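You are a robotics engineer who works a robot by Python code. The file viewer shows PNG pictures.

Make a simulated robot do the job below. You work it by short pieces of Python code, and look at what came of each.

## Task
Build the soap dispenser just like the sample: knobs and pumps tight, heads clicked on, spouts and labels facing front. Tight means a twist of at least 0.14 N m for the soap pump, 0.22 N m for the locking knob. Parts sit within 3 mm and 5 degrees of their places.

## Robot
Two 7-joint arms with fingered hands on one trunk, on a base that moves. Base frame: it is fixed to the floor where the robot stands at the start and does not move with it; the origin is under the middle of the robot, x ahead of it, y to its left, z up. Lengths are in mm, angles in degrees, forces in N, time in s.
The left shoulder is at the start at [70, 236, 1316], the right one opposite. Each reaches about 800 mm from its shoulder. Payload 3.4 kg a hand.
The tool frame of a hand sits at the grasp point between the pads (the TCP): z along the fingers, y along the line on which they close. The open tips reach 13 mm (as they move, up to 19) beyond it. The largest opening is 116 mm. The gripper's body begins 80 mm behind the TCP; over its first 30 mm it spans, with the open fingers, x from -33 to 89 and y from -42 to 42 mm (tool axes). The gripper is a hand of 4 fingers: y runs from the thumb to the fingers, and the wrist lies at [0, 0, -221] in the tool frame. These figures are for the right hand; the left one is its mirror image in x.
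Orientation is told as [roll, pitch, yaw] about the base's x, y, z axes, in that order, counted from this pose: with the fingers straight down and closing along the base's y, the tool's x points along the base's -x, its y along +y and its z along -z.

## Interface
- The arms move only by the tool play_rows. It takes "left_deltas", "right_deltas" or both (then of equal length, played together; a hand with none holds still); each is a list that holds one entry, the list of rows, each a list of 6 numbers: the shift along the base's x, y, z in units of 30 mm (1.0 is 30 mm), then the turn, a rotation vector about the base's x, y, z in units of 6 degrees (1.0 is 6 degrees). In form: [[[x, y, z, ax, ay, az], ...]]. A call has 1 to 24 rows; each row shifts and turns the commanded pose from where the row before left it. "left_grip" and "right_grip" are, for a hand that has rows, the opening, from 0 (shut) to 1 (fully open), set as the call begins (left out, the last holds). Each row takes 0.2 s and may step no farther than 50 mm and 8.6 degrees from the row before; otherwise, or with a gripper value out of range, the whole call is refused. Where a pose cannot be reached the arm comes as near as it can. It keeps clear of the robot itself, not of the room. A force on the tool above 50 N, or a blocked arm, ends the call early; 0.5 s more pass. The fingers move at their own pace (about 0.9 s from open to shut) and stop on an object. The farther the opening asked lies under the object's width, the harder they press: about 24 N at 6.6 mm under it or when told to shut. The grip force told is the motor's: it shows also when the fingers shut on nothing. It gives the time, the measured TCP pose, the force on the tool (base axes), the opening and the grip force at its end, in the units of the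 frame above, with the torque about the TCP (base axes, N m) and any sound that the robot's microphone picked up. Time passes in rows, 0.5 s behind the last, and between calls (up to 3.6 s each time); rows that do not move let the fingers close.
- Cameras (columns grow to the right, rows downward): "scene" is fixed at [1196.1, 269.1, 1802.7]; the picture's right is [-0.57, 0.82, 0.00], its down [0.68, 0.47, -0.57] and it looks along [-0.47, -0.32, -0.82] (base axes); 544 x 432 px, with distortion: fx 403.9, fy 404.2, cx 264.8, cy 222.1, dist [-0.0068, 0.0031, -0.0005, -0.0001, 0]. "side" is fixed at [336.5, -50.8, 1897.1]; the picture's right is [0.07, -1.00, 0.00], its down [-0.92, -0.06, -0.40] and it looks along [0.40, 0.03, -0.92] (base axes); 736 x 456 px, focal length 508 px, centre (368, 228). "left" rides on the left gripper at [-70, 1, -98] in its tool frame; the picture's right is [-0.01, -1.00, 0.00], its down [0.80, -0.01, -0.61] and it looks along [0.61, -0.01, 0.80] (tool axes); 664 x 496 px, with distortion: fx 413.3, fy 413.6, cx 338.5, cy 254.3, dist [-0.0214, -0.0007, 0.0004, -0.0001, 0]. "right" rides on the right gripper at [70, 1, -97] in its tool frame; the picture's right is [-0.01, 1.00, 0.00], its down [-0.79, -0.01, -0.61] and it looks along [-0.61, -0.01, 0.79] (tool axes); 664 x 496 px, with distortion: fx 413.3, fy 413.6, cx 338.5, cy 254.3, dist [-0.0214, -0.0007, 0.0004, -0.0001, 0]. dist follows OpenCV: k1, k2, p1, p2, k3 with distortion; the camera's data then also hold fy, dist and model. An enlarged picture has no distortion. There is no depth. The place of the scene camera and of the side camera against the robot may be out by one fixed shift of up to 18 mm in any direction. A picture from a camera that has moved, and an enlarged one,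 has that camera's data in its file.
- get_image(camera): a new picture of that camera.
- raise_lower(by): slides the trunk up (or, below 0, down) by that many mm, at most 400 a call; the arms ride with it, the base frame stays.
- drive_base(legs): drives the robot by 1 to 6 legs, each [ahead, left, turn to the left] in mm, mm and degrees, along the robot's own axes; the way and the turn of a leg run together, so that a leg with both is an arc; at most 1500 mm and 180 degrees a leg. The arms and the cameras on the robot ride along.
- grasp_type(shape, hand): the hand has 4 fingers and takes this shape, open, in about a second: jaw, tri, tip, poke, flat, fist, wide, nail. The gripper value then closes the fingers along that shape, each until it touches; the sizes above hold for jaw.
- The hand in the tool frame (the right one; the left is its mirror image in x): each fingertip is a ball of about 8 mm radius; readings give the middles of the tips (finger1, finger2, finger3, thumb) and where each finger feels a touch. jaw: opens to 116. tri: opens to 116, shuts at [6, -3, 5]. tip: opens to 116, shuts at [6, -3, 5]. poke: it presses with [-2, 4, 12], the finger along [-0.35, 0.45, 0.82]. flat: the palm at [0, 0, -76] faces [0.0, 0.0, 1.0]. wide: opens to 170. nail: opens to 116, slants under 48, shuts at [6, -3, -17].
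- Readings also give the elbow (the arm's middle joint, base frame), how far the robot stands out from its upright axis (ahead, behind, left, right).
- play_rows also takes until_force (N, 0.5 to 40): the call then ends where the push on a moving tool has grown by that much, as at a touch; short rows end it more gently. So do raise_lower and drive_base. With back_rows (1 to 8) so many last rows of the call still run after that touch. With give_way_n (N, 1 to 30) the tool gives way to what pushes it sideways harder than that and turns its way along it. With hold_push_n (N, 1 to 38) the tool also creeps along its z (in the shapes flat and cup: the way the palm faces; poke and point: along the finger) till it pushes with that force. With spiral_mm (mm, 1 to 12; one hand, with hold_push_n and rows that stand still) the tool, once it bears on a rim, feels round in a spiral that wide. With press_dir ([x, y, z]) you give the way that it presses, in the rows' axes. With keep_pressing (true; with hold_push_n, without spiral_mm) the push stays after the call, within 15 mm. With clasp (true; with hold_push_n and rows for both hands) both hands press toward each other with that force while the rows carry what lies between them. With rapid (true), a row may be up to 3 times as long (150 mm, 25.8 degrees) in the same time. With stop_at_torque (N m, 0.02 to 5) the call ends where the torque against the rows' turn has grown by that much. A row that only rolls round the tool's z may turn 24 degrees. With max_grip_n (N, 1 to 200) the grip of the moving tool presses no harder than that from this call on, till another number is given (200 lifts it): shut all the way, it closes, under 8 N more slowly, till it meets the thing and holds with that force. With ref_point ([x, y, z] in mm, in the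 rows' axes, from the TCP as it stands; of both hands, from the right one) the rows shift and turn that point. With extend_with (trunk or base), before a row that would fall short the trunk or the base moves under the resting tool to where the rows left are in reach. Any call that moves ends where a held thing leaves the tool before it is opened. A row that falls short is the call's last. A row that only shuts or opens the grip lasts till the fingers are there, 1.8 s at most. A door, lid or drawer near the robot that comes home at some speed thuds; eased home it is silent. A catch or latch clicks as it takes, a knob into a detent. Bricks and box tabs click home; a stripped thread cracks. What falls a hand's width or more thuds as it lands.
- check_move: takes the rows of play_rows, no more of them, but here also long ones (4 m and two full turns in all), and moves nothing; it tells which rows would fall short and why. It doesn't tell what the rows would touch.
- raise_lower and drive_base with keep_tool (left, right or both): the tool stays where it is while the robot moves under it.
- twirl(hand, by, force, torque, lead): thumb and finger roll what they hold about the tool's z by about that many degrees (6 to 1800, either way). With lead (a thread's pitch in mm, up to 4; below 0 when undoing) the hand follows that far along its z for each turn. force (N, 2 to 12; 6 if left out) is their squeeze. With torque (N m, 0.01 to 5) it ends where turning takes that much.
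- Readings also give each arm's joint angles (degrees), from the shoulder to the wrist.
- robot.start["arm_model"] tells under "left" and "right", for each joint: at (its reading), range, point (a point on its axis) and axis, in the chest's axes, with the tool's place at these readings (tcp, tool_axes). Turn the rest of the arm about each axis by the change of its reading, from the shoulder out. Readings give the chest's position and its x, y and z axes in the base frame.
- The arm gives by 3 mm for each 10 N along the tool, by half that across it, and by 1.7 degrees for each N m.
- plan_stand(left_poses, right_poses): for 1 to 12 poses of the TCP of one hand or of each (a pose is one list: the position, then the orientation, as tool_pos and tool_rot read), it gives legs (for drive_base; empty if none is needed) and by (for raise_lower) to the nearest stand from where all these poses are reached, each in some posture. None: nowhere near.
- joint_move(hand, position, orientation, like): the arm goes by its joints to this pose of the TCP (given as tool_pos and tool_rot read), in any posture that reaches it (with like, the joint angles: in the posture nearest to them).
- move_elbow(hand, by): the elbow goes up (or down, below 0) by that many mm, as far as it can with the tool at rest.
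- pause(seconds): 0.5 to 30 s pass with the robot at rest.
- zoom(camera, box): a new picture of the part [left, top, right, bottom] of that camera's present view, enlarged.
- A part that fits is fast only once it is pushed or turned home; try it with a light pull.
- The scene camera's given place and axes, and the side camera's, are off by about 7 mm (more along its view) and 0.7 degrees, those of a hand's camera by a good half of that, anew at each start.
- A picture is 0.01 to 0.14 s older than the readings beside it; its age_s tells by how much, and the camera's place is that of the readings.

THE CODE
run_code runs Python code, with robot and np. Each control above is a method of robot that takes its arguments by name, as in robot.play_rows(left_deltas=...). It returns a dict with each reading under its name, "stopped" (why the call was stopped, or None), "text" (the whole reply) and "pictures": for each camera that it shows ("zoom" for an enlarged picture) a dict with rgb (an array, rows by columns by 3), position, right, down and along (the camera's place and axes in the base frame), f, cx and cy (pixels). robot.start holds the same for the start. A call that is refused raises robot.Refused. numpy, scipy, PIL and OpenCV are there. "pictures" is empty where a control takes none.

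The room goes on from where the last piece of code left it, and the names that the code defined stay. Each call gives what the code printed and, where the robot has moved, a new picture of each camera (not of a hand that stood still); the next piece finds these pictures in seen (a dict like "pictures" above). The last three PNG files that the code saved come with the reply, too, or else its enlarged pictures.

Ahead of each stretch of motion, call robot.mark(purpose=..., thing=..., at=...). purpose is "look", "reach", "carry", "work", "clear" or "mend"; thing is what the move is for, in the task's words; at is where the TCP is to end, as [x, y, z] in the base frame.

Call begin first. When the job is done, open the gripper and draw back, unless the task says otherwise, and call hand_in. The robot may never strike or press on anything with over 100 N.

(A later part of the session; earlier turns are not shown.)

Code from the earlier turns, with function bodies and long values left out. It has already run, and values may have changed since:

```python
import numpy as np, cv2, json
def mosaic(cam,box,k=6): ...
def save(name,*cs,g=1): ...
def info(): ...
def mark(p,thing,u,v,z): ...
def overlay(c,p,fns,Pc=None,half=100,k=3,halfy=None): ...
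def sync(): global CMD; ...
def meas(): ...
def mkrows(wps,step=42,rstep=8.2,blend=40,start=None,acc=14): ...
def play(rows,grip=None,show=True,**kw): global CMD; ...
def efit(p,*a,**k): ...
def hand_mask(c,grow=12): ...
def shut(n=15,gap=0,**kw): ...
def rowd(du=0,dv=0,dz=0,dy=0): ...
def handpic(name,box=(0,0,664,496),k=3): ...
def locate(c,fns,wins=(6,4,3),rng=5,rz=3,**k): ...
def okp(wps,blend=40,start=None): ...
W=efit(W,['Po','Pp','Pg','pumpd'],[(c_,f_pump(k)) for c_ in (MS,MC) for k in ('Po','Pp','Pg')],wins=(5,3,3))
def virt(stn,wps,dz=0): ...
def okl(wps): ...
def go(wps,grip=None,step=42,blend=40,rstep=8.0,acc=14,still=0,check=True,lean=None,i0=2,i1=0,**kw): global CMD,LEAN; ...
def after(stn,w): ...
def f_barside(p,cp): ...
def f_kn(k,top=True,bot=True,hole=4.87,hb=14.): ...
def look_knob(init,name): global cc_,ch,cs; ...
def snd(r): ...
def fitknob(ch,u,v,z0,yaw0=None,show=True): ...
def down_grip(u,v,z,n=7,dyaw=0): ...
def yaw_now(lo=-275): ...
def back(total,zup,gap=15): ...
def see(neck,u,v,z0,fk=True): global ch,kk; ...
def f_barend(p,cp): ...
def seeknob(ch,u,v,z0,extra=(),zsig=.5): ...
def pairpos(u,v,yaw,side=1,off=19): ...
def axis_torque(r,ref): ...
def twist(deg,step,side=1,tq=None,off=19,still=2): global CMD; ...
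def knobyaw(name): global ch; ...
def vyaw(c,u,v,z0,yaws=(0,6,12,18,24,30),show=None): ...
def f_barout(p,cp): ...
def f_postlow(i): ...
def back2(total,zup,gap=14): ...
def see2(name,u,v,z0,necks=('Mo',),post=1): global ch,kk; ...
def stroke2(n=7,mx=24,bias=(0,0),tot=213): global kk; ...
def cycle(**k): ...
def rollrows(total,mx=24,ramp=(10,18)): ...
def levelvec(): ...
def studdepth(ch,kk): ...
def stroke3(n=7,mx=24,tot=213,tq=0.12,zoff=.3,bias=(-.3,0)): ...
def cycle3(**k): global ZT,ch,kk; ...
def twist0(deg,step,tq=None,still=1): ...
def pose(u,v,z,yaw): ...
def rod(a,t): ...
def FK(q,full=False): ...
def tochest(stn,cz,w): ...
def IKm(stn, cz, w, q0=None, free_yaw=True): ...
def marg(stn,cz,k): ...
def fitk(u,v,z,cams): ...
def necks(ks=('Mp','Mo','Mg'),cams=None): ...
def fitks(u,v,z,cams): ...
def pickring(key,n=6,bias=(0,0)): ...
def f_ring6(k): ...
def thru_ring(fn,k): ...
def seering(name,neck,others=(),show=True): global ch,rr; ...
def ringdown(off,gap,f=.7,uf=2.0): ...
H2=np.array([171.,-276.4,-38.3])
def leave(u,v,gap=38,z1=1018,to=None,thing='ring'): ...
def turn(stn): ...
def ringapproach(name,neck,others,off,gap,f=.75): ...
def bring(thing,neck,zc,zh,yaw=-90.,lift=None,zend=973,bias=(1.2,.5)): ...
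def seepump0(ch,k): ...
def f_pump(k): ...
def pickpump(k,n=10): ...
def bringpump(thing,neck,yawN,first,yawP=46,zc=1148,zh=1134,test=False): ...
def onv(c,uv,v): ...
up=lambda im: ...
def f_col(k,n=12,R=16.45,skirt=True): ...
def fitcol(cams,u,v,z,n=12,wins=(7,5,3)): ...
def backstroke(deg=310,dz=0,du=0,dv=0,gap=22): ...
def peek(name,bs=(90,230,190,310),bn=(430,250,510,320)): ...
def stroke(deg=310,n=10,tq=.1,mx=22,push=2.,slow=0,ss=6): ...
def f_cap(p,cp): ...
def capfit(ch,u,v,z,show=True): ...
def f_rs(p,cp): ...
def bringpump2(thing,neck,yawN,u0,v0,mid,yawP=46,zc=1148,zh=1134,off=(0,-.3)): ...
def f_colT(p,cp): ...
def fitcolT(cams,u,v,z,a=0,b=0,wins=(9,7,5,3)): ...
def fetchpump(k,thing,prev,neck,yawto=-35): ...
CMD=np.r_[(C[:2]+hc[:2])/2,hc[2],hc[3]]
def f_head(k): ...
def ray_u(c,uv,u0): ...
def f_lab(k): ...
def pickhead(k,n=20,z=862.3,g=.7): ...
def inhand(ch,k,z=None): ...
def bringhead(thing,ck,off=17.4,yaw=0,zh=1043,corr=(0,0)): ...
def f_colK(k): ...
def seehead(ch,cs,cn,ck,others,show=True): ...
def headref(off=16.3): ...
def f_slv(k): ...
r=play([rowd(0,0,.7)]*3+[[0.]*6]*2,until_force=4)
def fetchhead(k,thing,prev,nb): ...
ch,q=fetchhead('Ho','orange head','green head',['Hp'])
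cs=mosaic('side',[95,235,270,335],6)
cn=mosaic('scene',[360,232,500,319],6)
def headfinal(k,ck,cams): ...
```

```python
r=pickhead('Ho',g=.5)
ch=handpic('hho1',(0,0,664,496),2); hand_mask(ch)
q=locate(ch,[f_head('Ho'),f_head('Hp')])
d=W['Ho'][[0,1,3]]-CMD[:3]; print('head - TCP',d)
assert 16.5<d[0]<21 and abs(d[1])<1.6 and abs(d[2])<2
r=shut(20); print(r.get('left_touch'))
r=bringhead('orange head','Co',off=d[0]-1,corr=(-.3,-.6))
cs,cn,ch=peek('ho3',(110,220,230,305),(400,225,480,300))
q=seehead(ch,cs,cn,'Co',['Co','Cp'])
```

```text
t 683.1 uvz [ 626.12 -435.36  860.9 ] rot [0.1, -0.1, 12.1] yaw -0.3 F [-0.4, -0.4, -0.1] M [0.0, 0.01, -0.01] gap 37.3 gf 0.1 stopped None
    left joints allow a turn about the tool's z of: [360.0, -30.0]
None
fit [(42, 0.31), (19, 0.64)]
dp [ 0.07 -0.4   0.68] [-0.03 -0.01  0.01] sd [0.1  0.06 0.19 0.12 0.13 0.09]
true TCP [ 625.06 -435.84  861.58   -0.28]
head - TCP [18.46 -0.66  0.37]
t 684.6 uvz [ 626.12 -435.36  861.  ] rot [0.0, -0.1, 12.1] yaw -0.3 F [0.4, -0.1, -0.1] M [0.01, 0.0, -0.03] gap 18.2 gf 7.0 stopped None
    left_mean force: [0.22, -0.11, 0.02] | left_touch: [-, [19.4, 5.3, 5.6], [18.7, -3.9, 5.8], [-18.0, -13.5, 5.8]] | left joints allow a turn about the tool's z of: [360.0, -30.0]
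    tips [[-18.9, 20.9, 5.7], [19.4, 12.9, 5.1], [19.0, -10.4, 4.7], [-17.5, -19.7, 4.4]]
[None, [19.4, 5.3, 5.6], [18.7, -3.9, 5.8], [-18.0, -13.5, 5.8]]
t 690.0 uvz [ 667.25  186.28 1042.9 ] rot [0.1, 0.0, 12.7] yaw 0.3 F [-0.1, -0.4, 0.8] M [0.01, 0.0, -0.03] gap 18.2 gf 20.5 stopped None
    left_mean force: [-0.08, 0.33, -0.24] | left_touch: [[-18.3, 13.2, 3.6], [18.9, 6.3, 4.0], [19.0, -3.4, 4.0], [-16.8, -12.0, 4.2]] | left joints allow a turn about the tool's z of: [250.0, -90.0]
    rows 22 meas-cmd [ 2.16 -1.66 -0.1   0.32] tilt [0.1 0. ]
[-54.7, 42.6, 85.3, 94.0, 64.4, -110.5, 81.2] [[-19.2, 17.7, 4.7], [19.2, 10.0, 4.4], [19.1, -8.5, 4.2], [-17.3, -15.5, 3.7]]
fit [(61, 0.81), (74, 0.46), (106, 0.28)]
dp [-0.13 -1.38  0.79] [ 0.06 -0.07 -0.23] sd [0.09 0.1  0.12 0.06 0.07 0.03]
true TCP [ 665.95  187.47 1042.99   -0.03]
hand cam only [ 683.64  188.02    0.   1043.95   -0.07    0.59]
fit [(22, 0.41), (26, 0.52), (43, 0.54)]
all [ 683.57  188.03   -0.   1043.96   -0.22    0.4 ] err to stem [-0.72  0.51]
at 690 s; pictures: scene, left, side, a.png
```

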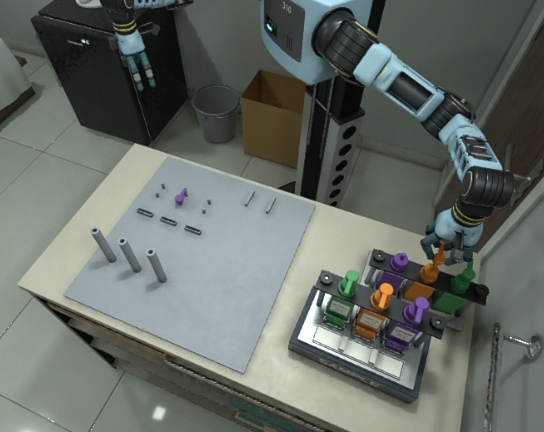

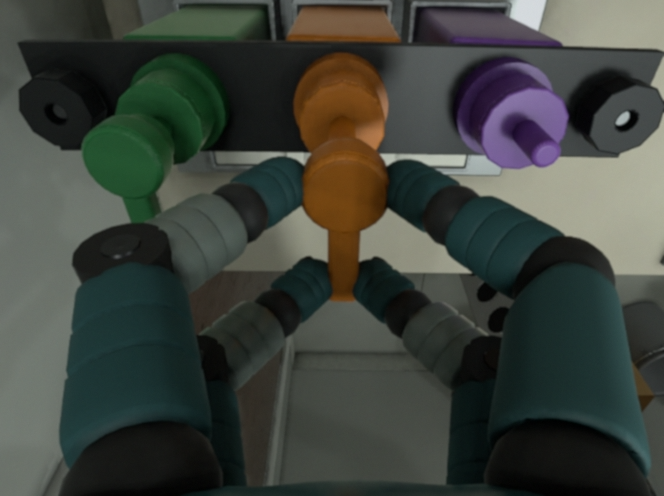

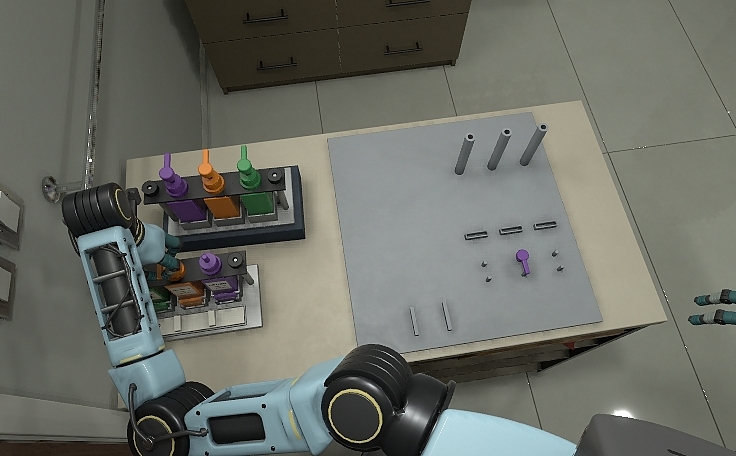

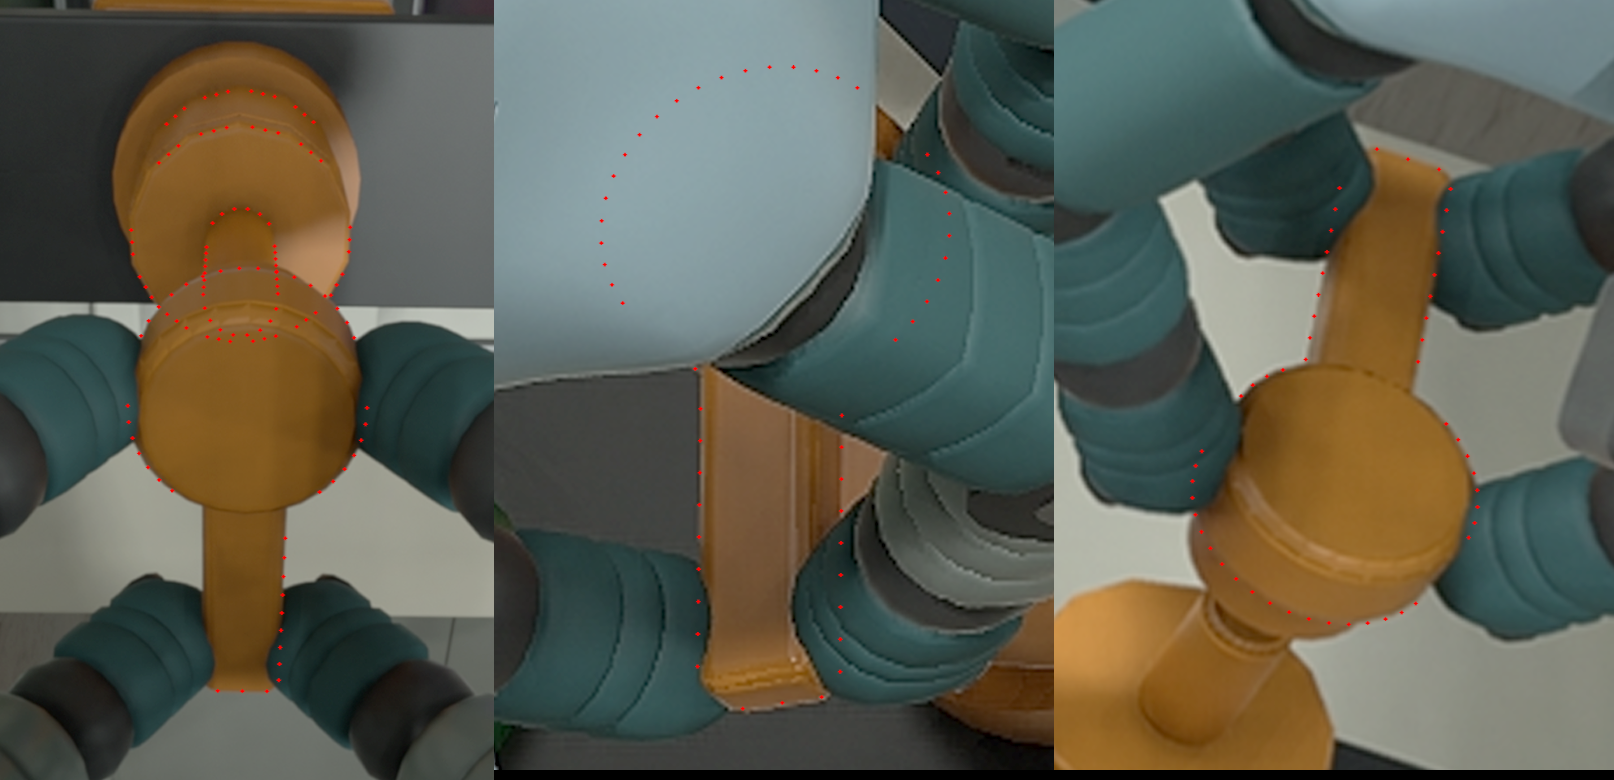

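```python
info()
rows=[rowd(-.2,.15,-2),rowd(-.1,.05,-2.5)]+[rowd(0,0,-2.5)]*3+[rowd(0,0,-2)]*5
r=play(rows,until_force=3); snd(r); print(r['left_fingertips'],meas())
cs,cn,ch=peek('ho4',(110,220,230,305),(400,225,480,300))
q=seehead(ch,cs,cn,'Co',['Cp'])
```

```text
joints [-54.7, 42.6, 85.3, 94.0, 64.4, -110.5, 81.2] elbow [ 381.37  118.49 1172.9 ] base [ 172.49 -281.83] -37.9 chest z 1276.7
tips [[-19.2, 17.7, 4.7], [19.2, 10.0, 4.4], [19.1, -8.5, 4.2], [-17.3, -15.5, 3.7]]
t 692.3 uvz [ 667.31  188.41 1027.6 ] rot [0.1, 0.0, 12.7] yaw 0.3 F [-0.2, -0.4, -0.2] M [0.04, -0.02, 0.0] gap 17.9 gf 20.5 stopped stopped in row 9 (left hand): the force on the tool changed by as much as was asked; the commanded pose now lies on the row's line, as far along as the tool got
    left_touch: [[-18.3, 13.0, 3.7], [19.1, 5.6, 3.6], [19.4, -4.0, 3.6], [-16.4, -13.1, 3.4]] | left joints allow a turn about the tool's z of: [250.0, -90.0] | stopped in row 9 (left hand): the force on the tool changed by as much as was asked; the commanded pose now lies on the row's line, as far along as the tool got
[[-19.2, 17.7, 4.7], [19.2, 10.0, 4.4], [19.1, -8.5, 4.2], [-17.3, -15.5, 3.7]] [ 667.31  188.41 1027.6     0.32]
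fit [(79, 0.49), (89, 0.19)]
dp [-1.14 -1.41  1.57] [-0.05 -0.1  -0.28] sd [0.08 0.15 0.14 0.08 0.07 0.03]
true TCP [ 665.98  188.72 1029.2    -0.02]
hand cam only [ 683.68  189.12   -0.17 1030.24   -0.03    0.49]
fit [(21, 0.22), (24, 0.49), (40, 0.79)]
all [ 683.74  189.12    1.2  1030.47   -0.29    0.28] err to stem [-0.89 -0.59]
at 692 s; pictures: scene, left, side, a.png
```

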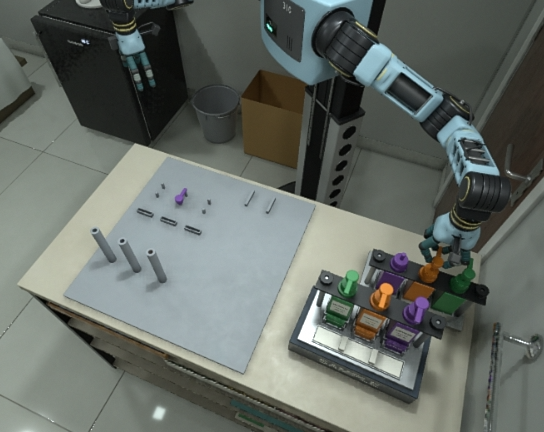

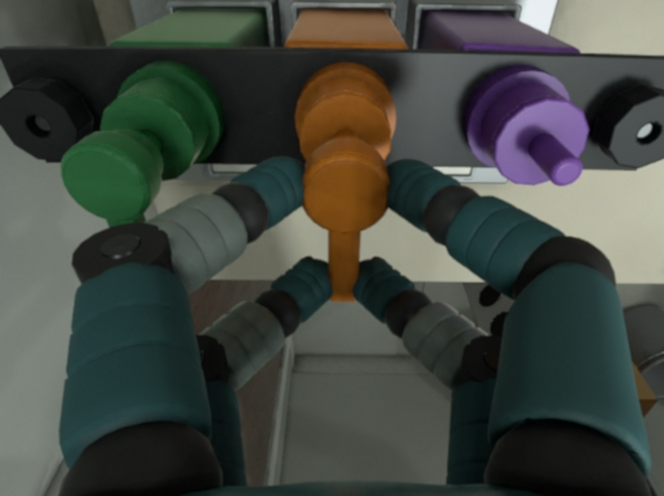

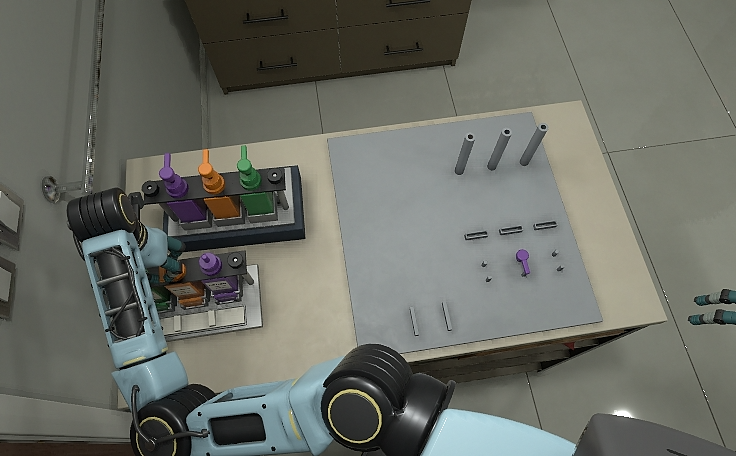

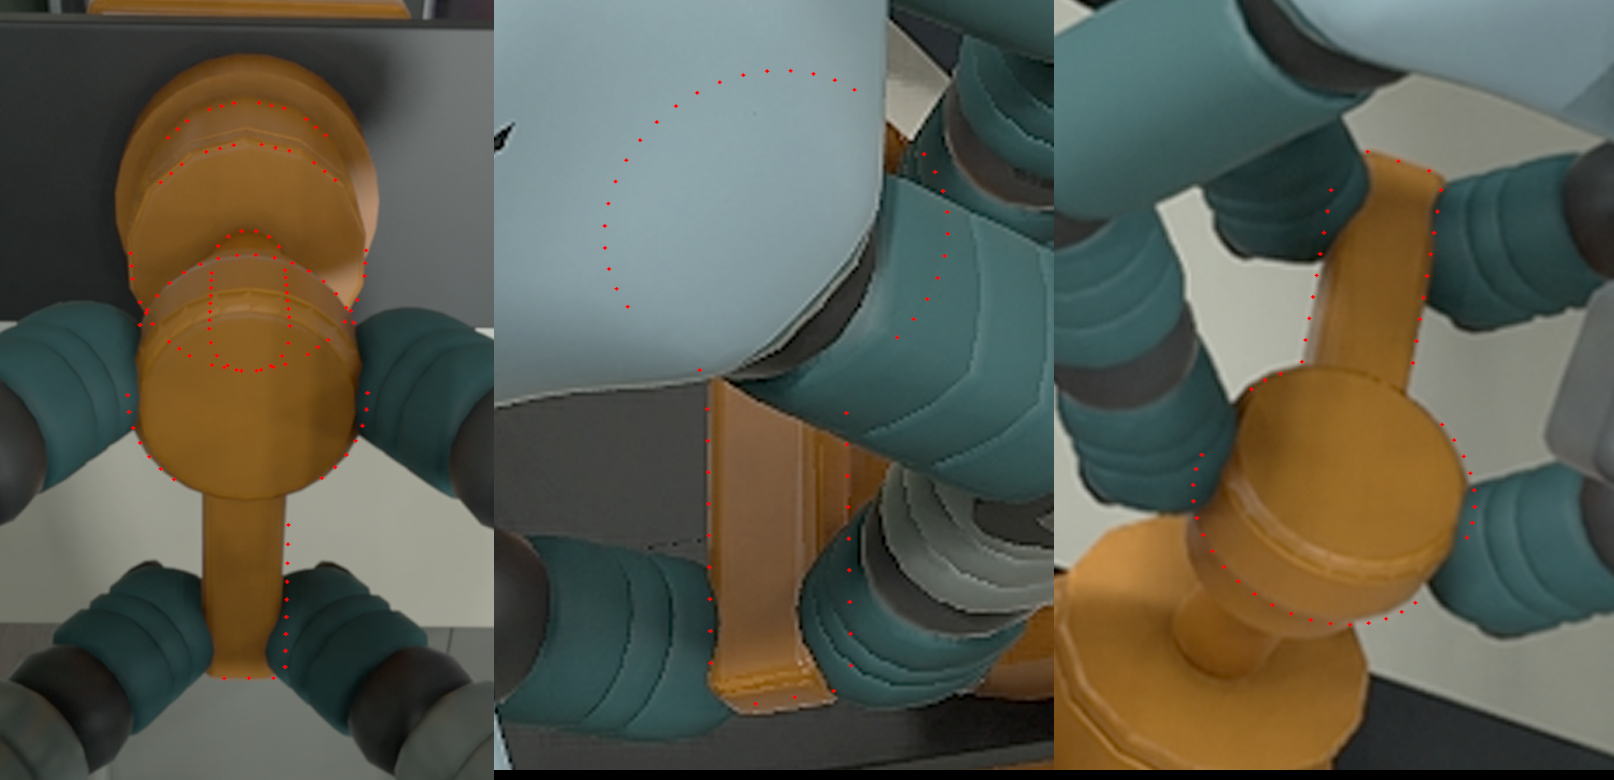

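```python
def presshead(thing,e,depth=14.3):
    mark('work',thing,CMD[0],CMD[1],1023)
    n=9; rows=[rowd(e[0],e[1],-.3)]+[rowd(0,0,-(depth-.3)/n)]*n
    r=play(rows,until_force=16); snd(r); print(r['left_fingertips'],meas()); return r
def pullhead(F0):
    d=F0*.58+2.2
    r=play([rowd(0,0,(d-2)/3)]*3+[rowd(0,0,1.2),rowd(0,0,.8)]+[[0.]*6]*2); snd(r); print('pull',r['left_mean force'],r['left_fingertips'],meas()); return r
r=presshead('orange head',(-.45,-.2))
if 'snap' in r['text']: r=pullhead(r['left_contact_force'][2])
cs,cn,ch=peek('ho5',(110,220,230,305),(400,225,480,300))
q=seehead(ch,cs,cn,'Co',['Cp'])
```

```text
t 694.6 uvz [ 666.36  186.88 1019.7 ] rot [0.4, -0.7, 12.8] yaw 0.4 F [0.4, 1.9, 14.0] M [0.07, -0.2, 0.07] gap 18.4 gf 19.9 stopped None
    left_touch: [[-17.5, 13.2, 2.7], [19.6, 5.0, 4.4], [19.2, -5.3, 4.3], [-16.9, -12.5, 4.3]] | left joints allow a turn about the tool's z of: [250.0, -90.0] | heard: snap
   >> heard: snap
[[-18.3, 17.8, 3.8], [19.2, 10.0, 4.4], [19.1, -8.5, 4.2], [-17.3, -15.5, 3.7]] [ 666.36  186.88 1019.7     0.42]
t 696.4 uvz [ 666.29  188.43 1023.5 ] rot [0.1, 0.1, 12.6] yaw 0.2 F [0.4, 0.3, -3.3] M [-0.02, 0.06, 0.0] gap 17.5 gf 19.6 stopped None
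    left_mean force: [0.22, 0.21, -3.1] | left_touch: [[-17.9, 13.0, 3.2], [19.2, 4.9, 4.0], [18.5, -4.9, 4.2], [-16.8, -12.7, 3.7]] | left joints allow a turn about the tool's z of: [250.0, -90.0]
pull [0.22, 0.21, -3.1] [[-18.3, 17.8, 3.8], [19.0, 10.4, 2.7], [19.1, -8.5, 4.2], [-17.0, -18.3, 4.6]] [ 666.29  188.43 1023.5     0.22]
fit [(75, 0.43), (63, 1.31)]
dp [-1.74 -1.03  0.29] [-0.09  0.05  0.01] sd [0.12 0.17 0.3  0.12 0.09 0.06]
true TCP [ 664.3   187.76 1023.5     0.32]
hand cam only [ 682.08  187.89    0.4  1024.34   -0.01    0.96]
fit [(22, 0.23), (23, 0.39), (42, 0.39)]
all [ 681.92  187.87    0.34 1024.14    0.05    0.53] err to stem [0.93 0.66]
at 696 s; pictures: scene, left, side, a.png
```

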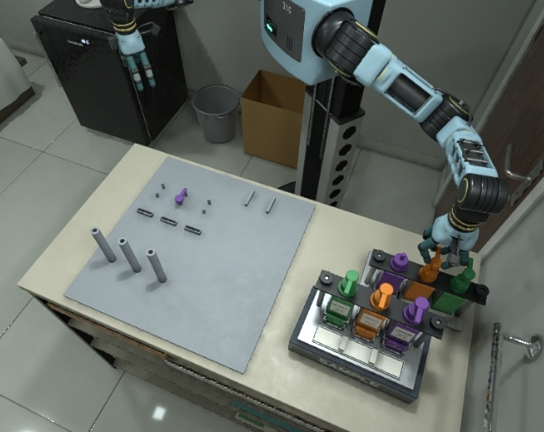

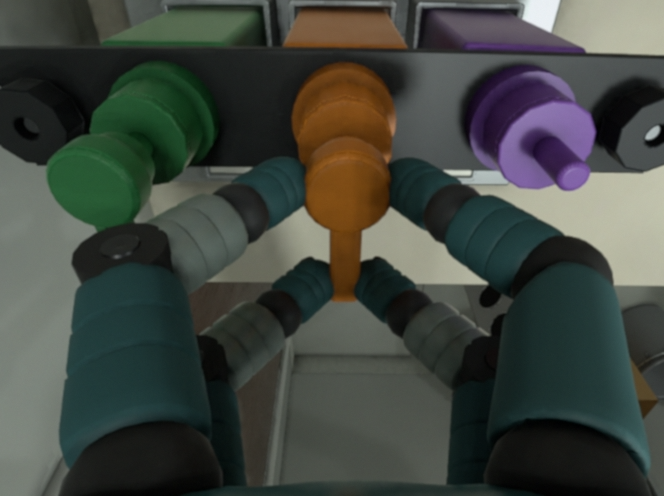

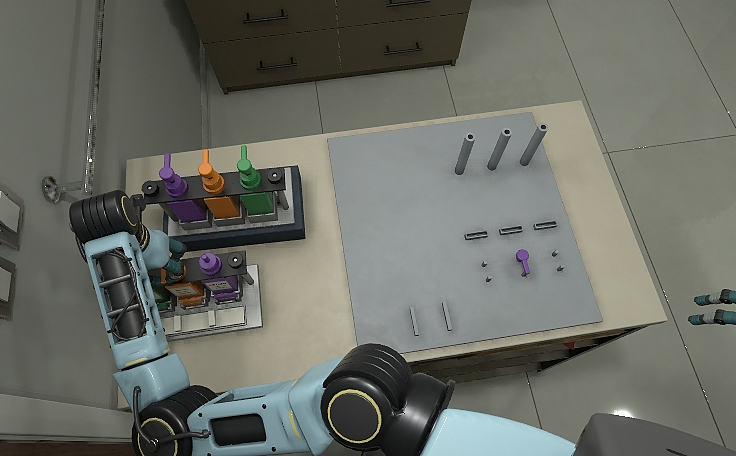

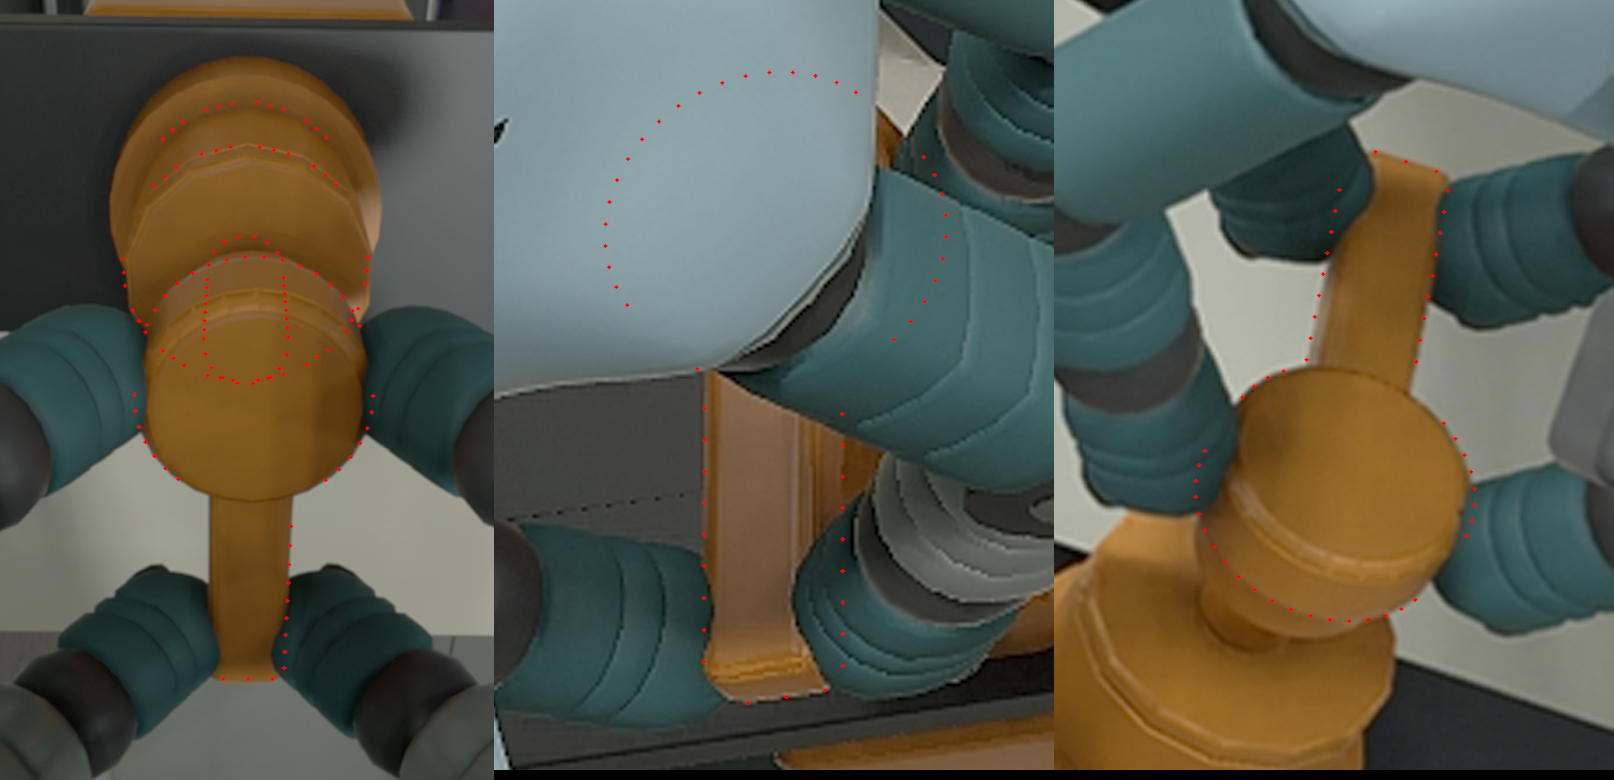

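```python
ch,q=fetchhead('Hp','purple head','orange head',[])
info()
cs=mosaic('side',[95,235,270,335],6); cn=mosaic('scene',[360,232,500,319],6); cs['id']='cs16'; cn['id']='cn16'
q2=headfinal('Fo','Co',[cs,cn]); q2=headfinal('Fg','Cg',[cs,cn])
save('a',overlay(ch,q,[f_head('Hp')],half=250,k=1.4),g=.8); save('b',cs,cn,g=.8)
```

```text
t 697.8 uvz [ 665.1   187.67 1024.  ] rot [0.1, 0.0, 12.6] yaw 0.2 F [-0.6, 0.0, 0.0] M [0.01, 0.03, -0.01] gap 42.4 gf 0.1 stopped None
    left_mean force: [-0.01, 0.14, -0.8] | left joints allow a turn about the tool's z of: [250.0, -90.0]
Traceback (most recent call last):
  File "code251", line 2, in <module>
    ch,q=fetchhead('Hp','purple head','orange head',[])
         ~~~~~~~~~^^^^^^^^^^^^^^^^^^^^^^^^^^^^^^^^^^^^^
  File "code247", line 8, in fetchhead
    r=go(w,blend=[12,60,70,25],step=46,still=1); print(r['left_joint angles']); assert not r['stopped']
  File "code87", line 19, in go
    if not t.startswith('every row is in reach'): raise RuntimeError(t)
                                                  ^^^^^^^^^^^^^^^^^^^^^
RuntimeError: left hand would fall short: row 15, 16, 17, 18, 19 (row 15: joint 2, 7 at its end (1 is at the shoulder); short by 22.0 mm and 0.0 degrees; another posture of the arm reaches the last pose; with extend_with the robot looks for a place from which the rows are in reach)
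left fingertips at the last pose, as now bent (base frame): [[734.0, -338.0, 888.0], [697.0, -346.0, 889.0], [709.0, -403.0, 889.0], [745.0, -395.0, 888.0]]
at 698 s; pictures: scene, left, side
```

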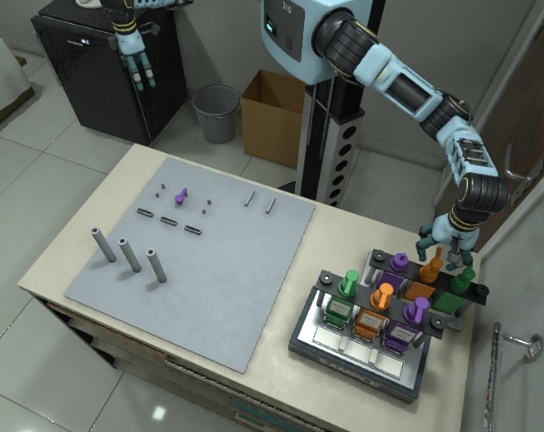

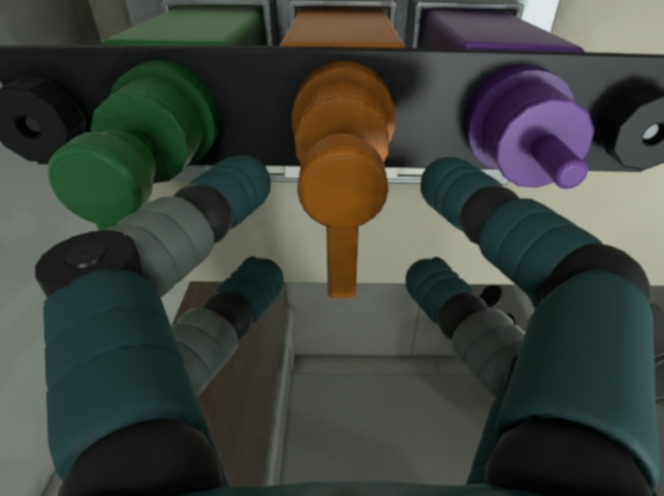

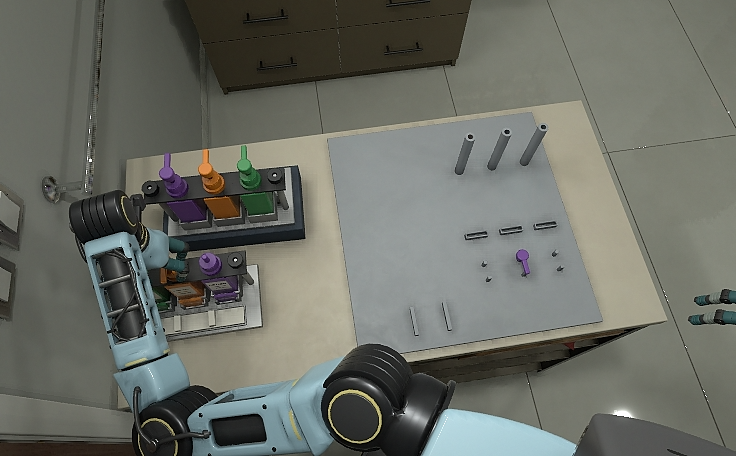

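```python
sync(); u,v=pairpos(*W['Hp'][:2],0,side=-1)
m=robot.start['arm_model']['left']; print([j['range'] for j in m['joints']] if 'joints' in m else m)
c=(CMD[0],CMD[1],1058,CMD[3])
for name,w in {
 'a':[c,(690,-40,1050,-10),(690,-320,975,-25),(u,v,935,-5),(u,v,862,0)],
 'b':[c,(700,-40,1050,0),(740,-320,975,0),(u,v,935,0),(u,v,862,0)],
 'c':[c,(700,-40,1050,0),(760,-300,930,-10),(u+30,v,900,0),(u,v,862,0)],
 'd':[c,(690,-40,1050,0),(690,-320,1050,0),(u,v,1000,0),(u,v,862,0)],
 'e':[c,(690,-40,1050,0),(690,-200,930,0),(660,-400,900,0),(u,v,895,0),(u,v,862,0)],
 }.items(): print(name,okp(w,blend=[12,60,70,25,10]))
for hd in (-48,-55,-62,-69):
    stn=(H2[0]+14*(hd+38.3)/-30.7,H2[1]-9.6*(hd+38.3)/-30.7,hd)
    print(hd,after(stn,(690,30,1052,0)),okl([c,(690,30,1052,0)]+virt(stn,[(u,v,935,0),(u,v,862,0)])))
```

```text
{'at': [53.1, 33.23, -37.43, 89.4, 55.79, -115.37, 123.79], 'range': [[-66.0, 170.0], [-23.0, 147.0], [-147.0, 147.0], [2.0, 144.0], [-164.0, 164.0], [-115.0, 115.0], [-172.0, 172.0]], 'point': [[66.0, 169.3, 0.3], [66.0, 236.2, 0.3], [121.0, 281.2, -40.8], [270.6, 371.5, -124.0], [362.4, 338.6, -96.5], [516.9, 234.9, -7.3], [517.2, 234.9, -62.3]], 'axis': [[0.0, -1.0, 0.0001], [0.598, 0.0001, 0.8015], [-0.6705, -0.548, 0.5002], [-0.0146, -0.6643, -0.7473], [-0.7488, 0.5026, -0.4321], [-0.5562, -0.831, -0.0027], [-0.0049, 0.0, 1.0]], 'slides': [False, False, False, False, False, False, False], 'tcp': [518.0, 234.9, -228.7], 'tool_axes': [[-1.0, 0.0001, -0.0049], [0.0001, 1.0, 0.0], [0.0049, 0.0, -1.0]]}
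a left hand would fall short: row 15, 16, 17, 18, 19 (row 15: joint 1, 2 at its end (1 is at the shoulder); short by 7.0 mm and 1.0 degrees; another posture of the arm reaches the last pose; with extend_with the robot looks for a place from which the rows are in
b left hand would fall short: row 15, 16, 17, 18, 19 (row 15: joint 2, 7 at its end (1 is at the shoulder); short by 33.0 mm and 0.0 degrees; another posture of the arm reaches the last pose; with extend_with the robot looks for a place from which the rows are i
c left hand would fall short: row 15, 16, 17, 18, 19 (row 15: joint 1, 2 at its end (1 is at the shoulder); short by 35.0 mm and 1.0 degrees; another posture of the arm reaches the last pose; with extend_with the robot looks for a place from which the rows are i
d left hand would fall short: row 15, 16, 17, 18, 20 (row 15: joint 2, 7 at its end (1 is at the shoulder); short by 50.0 mm and 1.0 degrees; another posture of the arm reaches the last pose; with extend_with the robot looks for a place from which the rows are i
e every row is in reach
-48 [ 739.68  -63.38 1052.    -10.12] left hand would fall short: row 3, 4 (row 3: joint 1, 7 at its end (1 is at the shoulder); short by 206.0 mm and 5.0 degrees; another posture of the arm reaches the last pose; with extend_with the robot looks for a place from whic
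-55 [ 764.99 -135.95 1052.    -17.12] every row is in reach
-62 [ 781.57 -210.68 1052.    -24.12] left hand would fall short: row 3 (row 3: joint 6, 7 at its end (1 is at the shoulder); short by 11.0 mm and 1.0 degrees; another posture of the arm reaches the last pose; with extend_with the robot looks for a place from which th
-69 [ 789.2  -286.51 1052.    -31.12] left hand would fall short: row 3 (row 3: joint 6, 7 at its end (1 is at the shoulder); short by 11.0 mm and 1.0 degrees; another posture of the arm reaches the last pose; with extend_with the robot looks for a place from which th
at 698 s; pictures: scene, side
```

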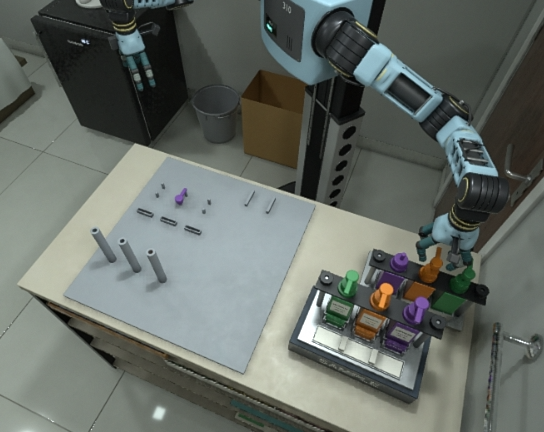

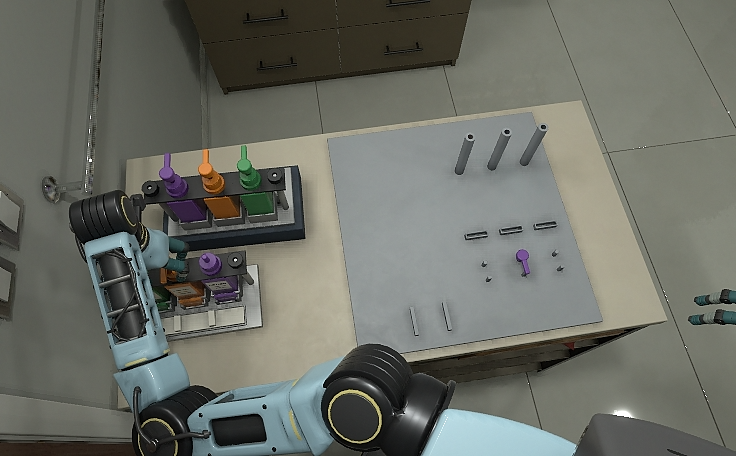

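```python
def chk(w,blend,step=46):
    rows,Q=mkrows(w,step,8.0,blend,acc=14); return len(rows),robot.check_move(left_deltas=[rows])['text'].split('\n')[0][:110]
for um in (660,690,715):
  for vm,zm in ((-200,930),(-170,915),(-240,945),(-200,900)):
    w=[c,(690,-30,1050,0),(um,vm,zm,0),(um-30,-400,900,0),(u,v,893,0)]
    print(um,vm,zm,chk(w,[12,50,70,40]))
```

```text
660 -200 930 (20, 'every row is in reach')
660 -170 915 (20, 'every row is in reach')
660 -240 945 (20, 'every row is in reach')
660 -200 900 (20, 'every row is in reach')
690 -200 930 (20, 'every row is in reach')
690 -170 915 (20, 'every row is in reach')
690 -240 945 (20, 'left hand would fall short: row 15, 16, 17, 18, 19 (row 15: joint 2, 7 at its end (1 is at the shoulder); shor')
690 -200 900 (20, 'every row is in reach')
715 -200 930 (20, 'every row is in reach')
715 -170 915 (20, 'every row is in reach')
715 -240 945 (20, 'left hand would fall short: row 16, 17, 18, 19, 20 (row 16: joint 1, 2, 7 at its end (1 is at the shoulder); s')
715 -200 900 (20, 'every row is in reach')
at 698 s; pictures: scene, side
```

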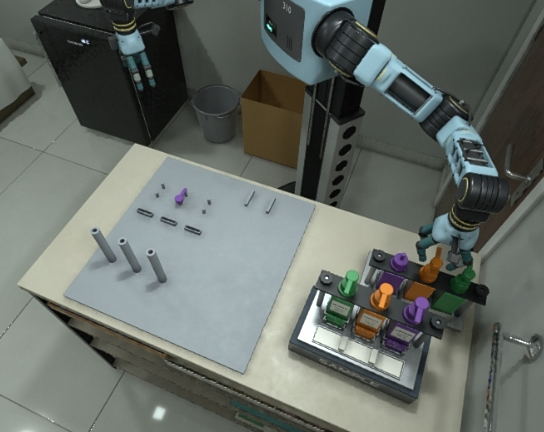

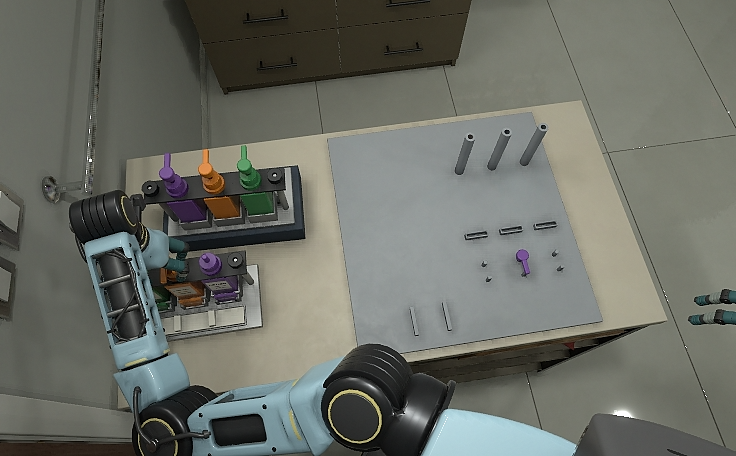

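```python
mark('reach','purple head',u,v,862)
w=[c,(685,-30,1050,0),(670,-185,915,0),(640,-400,902,0),(u+1,v+.5,893,0)]
r=go(w,blend=[12,50,70,40],step=46,still=1); info(); assert not r['stopped']
ch=handpic('h0Hp',(0,0,664,496),2); hand_mask(ch)
q=locate(ch,[f_head('Hp')])
cs=mosaic('side',[95,235,270,335],6); cn=mosaic('scene',[360,232,500,319],6); cs['id']='cs16'; cn['id']='cn16'
q2=headfinal('Fo','Co',[cs,cn]); q2=headfinal('Fg','Cg',[cs,cn])
save('a',overlay(ch,q,[f_head('Hp')],half=250,k=1.4),g=.8); save('b',cs,cn,g=.8)
```

```text
t 703.2 uvz [ 625.6  -515.62  892.5 ] rot [0.0, -0.3, 12.4] yaw 0.0 F [-0.3, 0.5, 0.3] M [0.02, 0.01, -0.02] gap 41.7 gf 0.0 stopped None
    left joints allow a turn about the tool's z of: [350.0, -20.0]
    rows 21 meas-cmd [ 0.06  0.47 -0.5   0.02] tilt [ 0.  -0.3]
joints [40.8, 14.0, -47.0, 79.7, 37.4, -99.9, 169.7] elbow [ 552.49 -220.89 1084.1 ] base [ 172.47 -281.93] -37.9 chest z 1275.7
tips [[-19.1, 28.7, 4.6], [19.0, 29.7, 5.0], [19.2, -29.3, 5.1], [-18.3, -29.0, 4.8]]
fit [(33, 0.49)]
dp [-1.   -1.37  0.03] [ 0.  0. -0.] sd [0.19 0.13 0.42 0.15 0.15 0.15]
true TCP [ 624.78 -517.24  893.64   -0.05]
fit [(50, 0.23), (51, 0.35)]
Fo [ 682.14  188.76    0.24 1023.85   -0.37    0.98]
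fit [(52, 0.24), (52, 0.21)]
Fg [ 682.36  259.37    0.62 1023.71   -3.3     0.33]
at 703 s; pictures: scene, left, side, a.png, b.png
```

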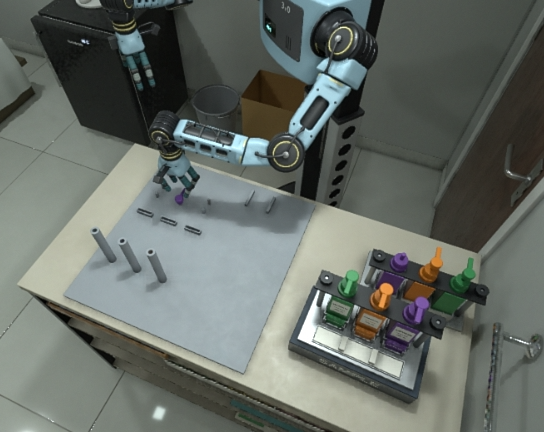

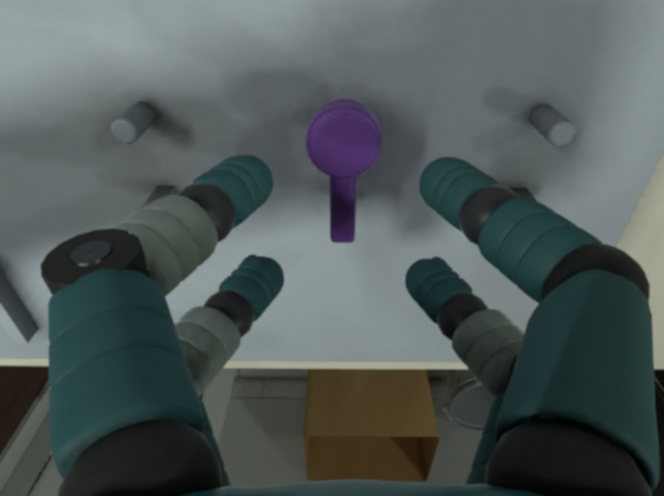

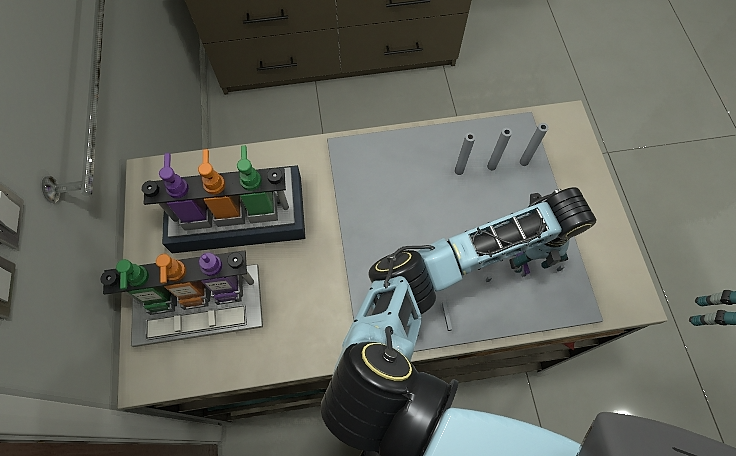

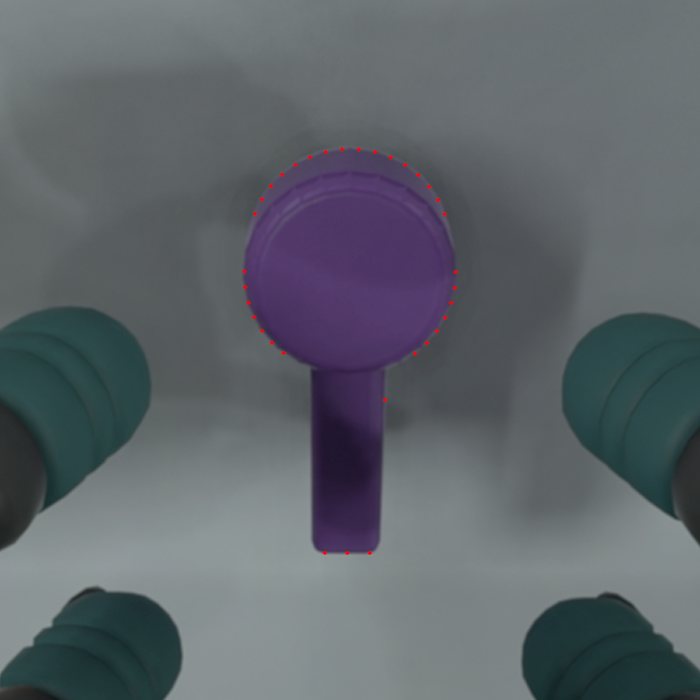

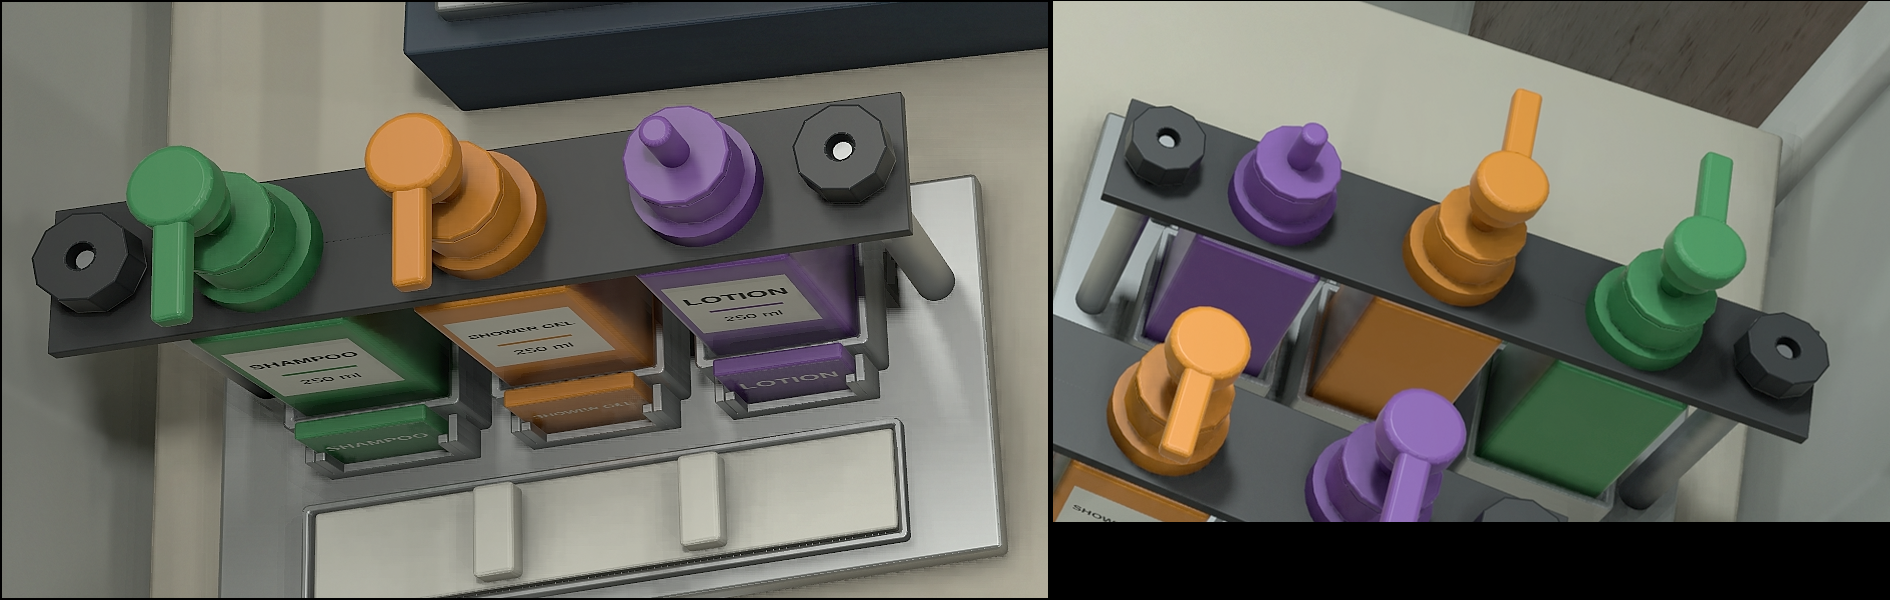

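```python
r=pickhead('Hp',g=.5)
ch=handpic('hhp1',(0,0,664,496),2); hand_mask(ch)
q=locate(ch,[f_head('Hp')])
d=W['Hp'][[0,1,3]]-CMD[:3]; print('head - TCP',d)
assert 16.5<d[0]<21 and abs(d[1])<1.6 and abs(d[2])<2
r=shut(20); print(r.get('left_touch'))
r=bringhead('purple head','Cp',off=d[0]-1,corr=(-.5,-.4))
cs,cn,ch=peek('hp3',(150,215,270,300),(365,215,445,290))
q=seehead(ch,cs,cn,'Cp',['Cp'])
```

```text
t 704.3 uvz [ 627.62 -516.67  861.7 ] rot [0.1, -0.2, 12.4] yaw 0.0 F [0.4, -0.1, -0.1] M [0.03, 0.03, 0.01] gap 37.6 gf 0.1 stopped None
    left joints allow a turn about the tool's z of: [350.0, -20.0]
None
fit [(42, 0.24)]
dp [-0.   -0.51  2.23] [ 0.01 -0.02  0.01] sd [0.16 0.07 0.35 0.15 0.15 0.12]
true TCP [ 626.34 -516.66  863.15   -0.05]
head - TCP [17.2   0.08 -1.25]
t 705.8 uvz [ 627.41 -516.22  861.5 ] rot [0.0, -0.3, 12.4] yaw 0.0 F [-0.3, -0.6, 0.4] M [-0.02, 0.03, 0.0] gap 17.2 gf 7.4 stopped None
    left_mean force: [0.27, -0.24, 0.06] | left_touch: [-, [17.8, 5.0, 4.7], [18.9, -5.1, 6.1], [-17.2, -13.5, 5.6]] | left joints allow a turn about the tool's z of: [350.0, -20.0]
    tips [[-18.9, 21.3, 5.2], [18.6, 10.7, 5.5], [19.4, -12.0, 5.3], [-18.0, -19.9, 4.7]]
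[None, [17.8, 5.0, 4.7], [18.9, -5.1, 6.1], [-17.2, -13.5, 5.6]]
t 711.1 uvz [ 665.05  118.88 1041.6 ] rot [0.0, -0.2, 12.4] yaw 0.0 F [-0.4, -0.1, -0.1] M [0.0, -0.02, 0.01] gap 17.0 gf 20.6 stopped None
    left_mean force: [-0.05, 0.11, -0.16] | left_touch: [[-18.0, 13.3, 4.2], [18.1, 4.2, 4.1], [19.2, -6.6, 3.7], [-17.7, -12.9, 3.9]] | left joints allow a turn about the tool's z of: [260.0, -80.0]
    rows 22 meas-cmd [-0.89  0.8  -1.4   0.02] tilt [ 0.  -0.2]
[-54.1, 40.1, 80.9, 107.9, 67.7, -111.5, 93.9] [[-18.8, 18.1, 4.1], [18.0, 8.4, 3.6], [18.4, -9.7, 3.8], [-18.5, -16.8, 3.7]]
fit [(69, 0.53), (84, 0.29)]
dp [-1.45 -0.31  2.23] [ 0.09  0.13 -0.2 ] sd [0.14 0.11 0.24 0.11 0.09 0.04]
true TCP [ 664.39  119.03 1042.39   -0.32]
hand cam only [ 681.41  119.41   -0.04 1042.97   -0.01    0.67]
fit [(22, 0.34), (36, 0.82), (43, 0.33)]
all [ 681.4   119.48    1.6  1043.08   -0.16    0.1 ] err to stem [ 1.24 -1.  ]
at 711 s; pictures: scene, left, side, a.png
```

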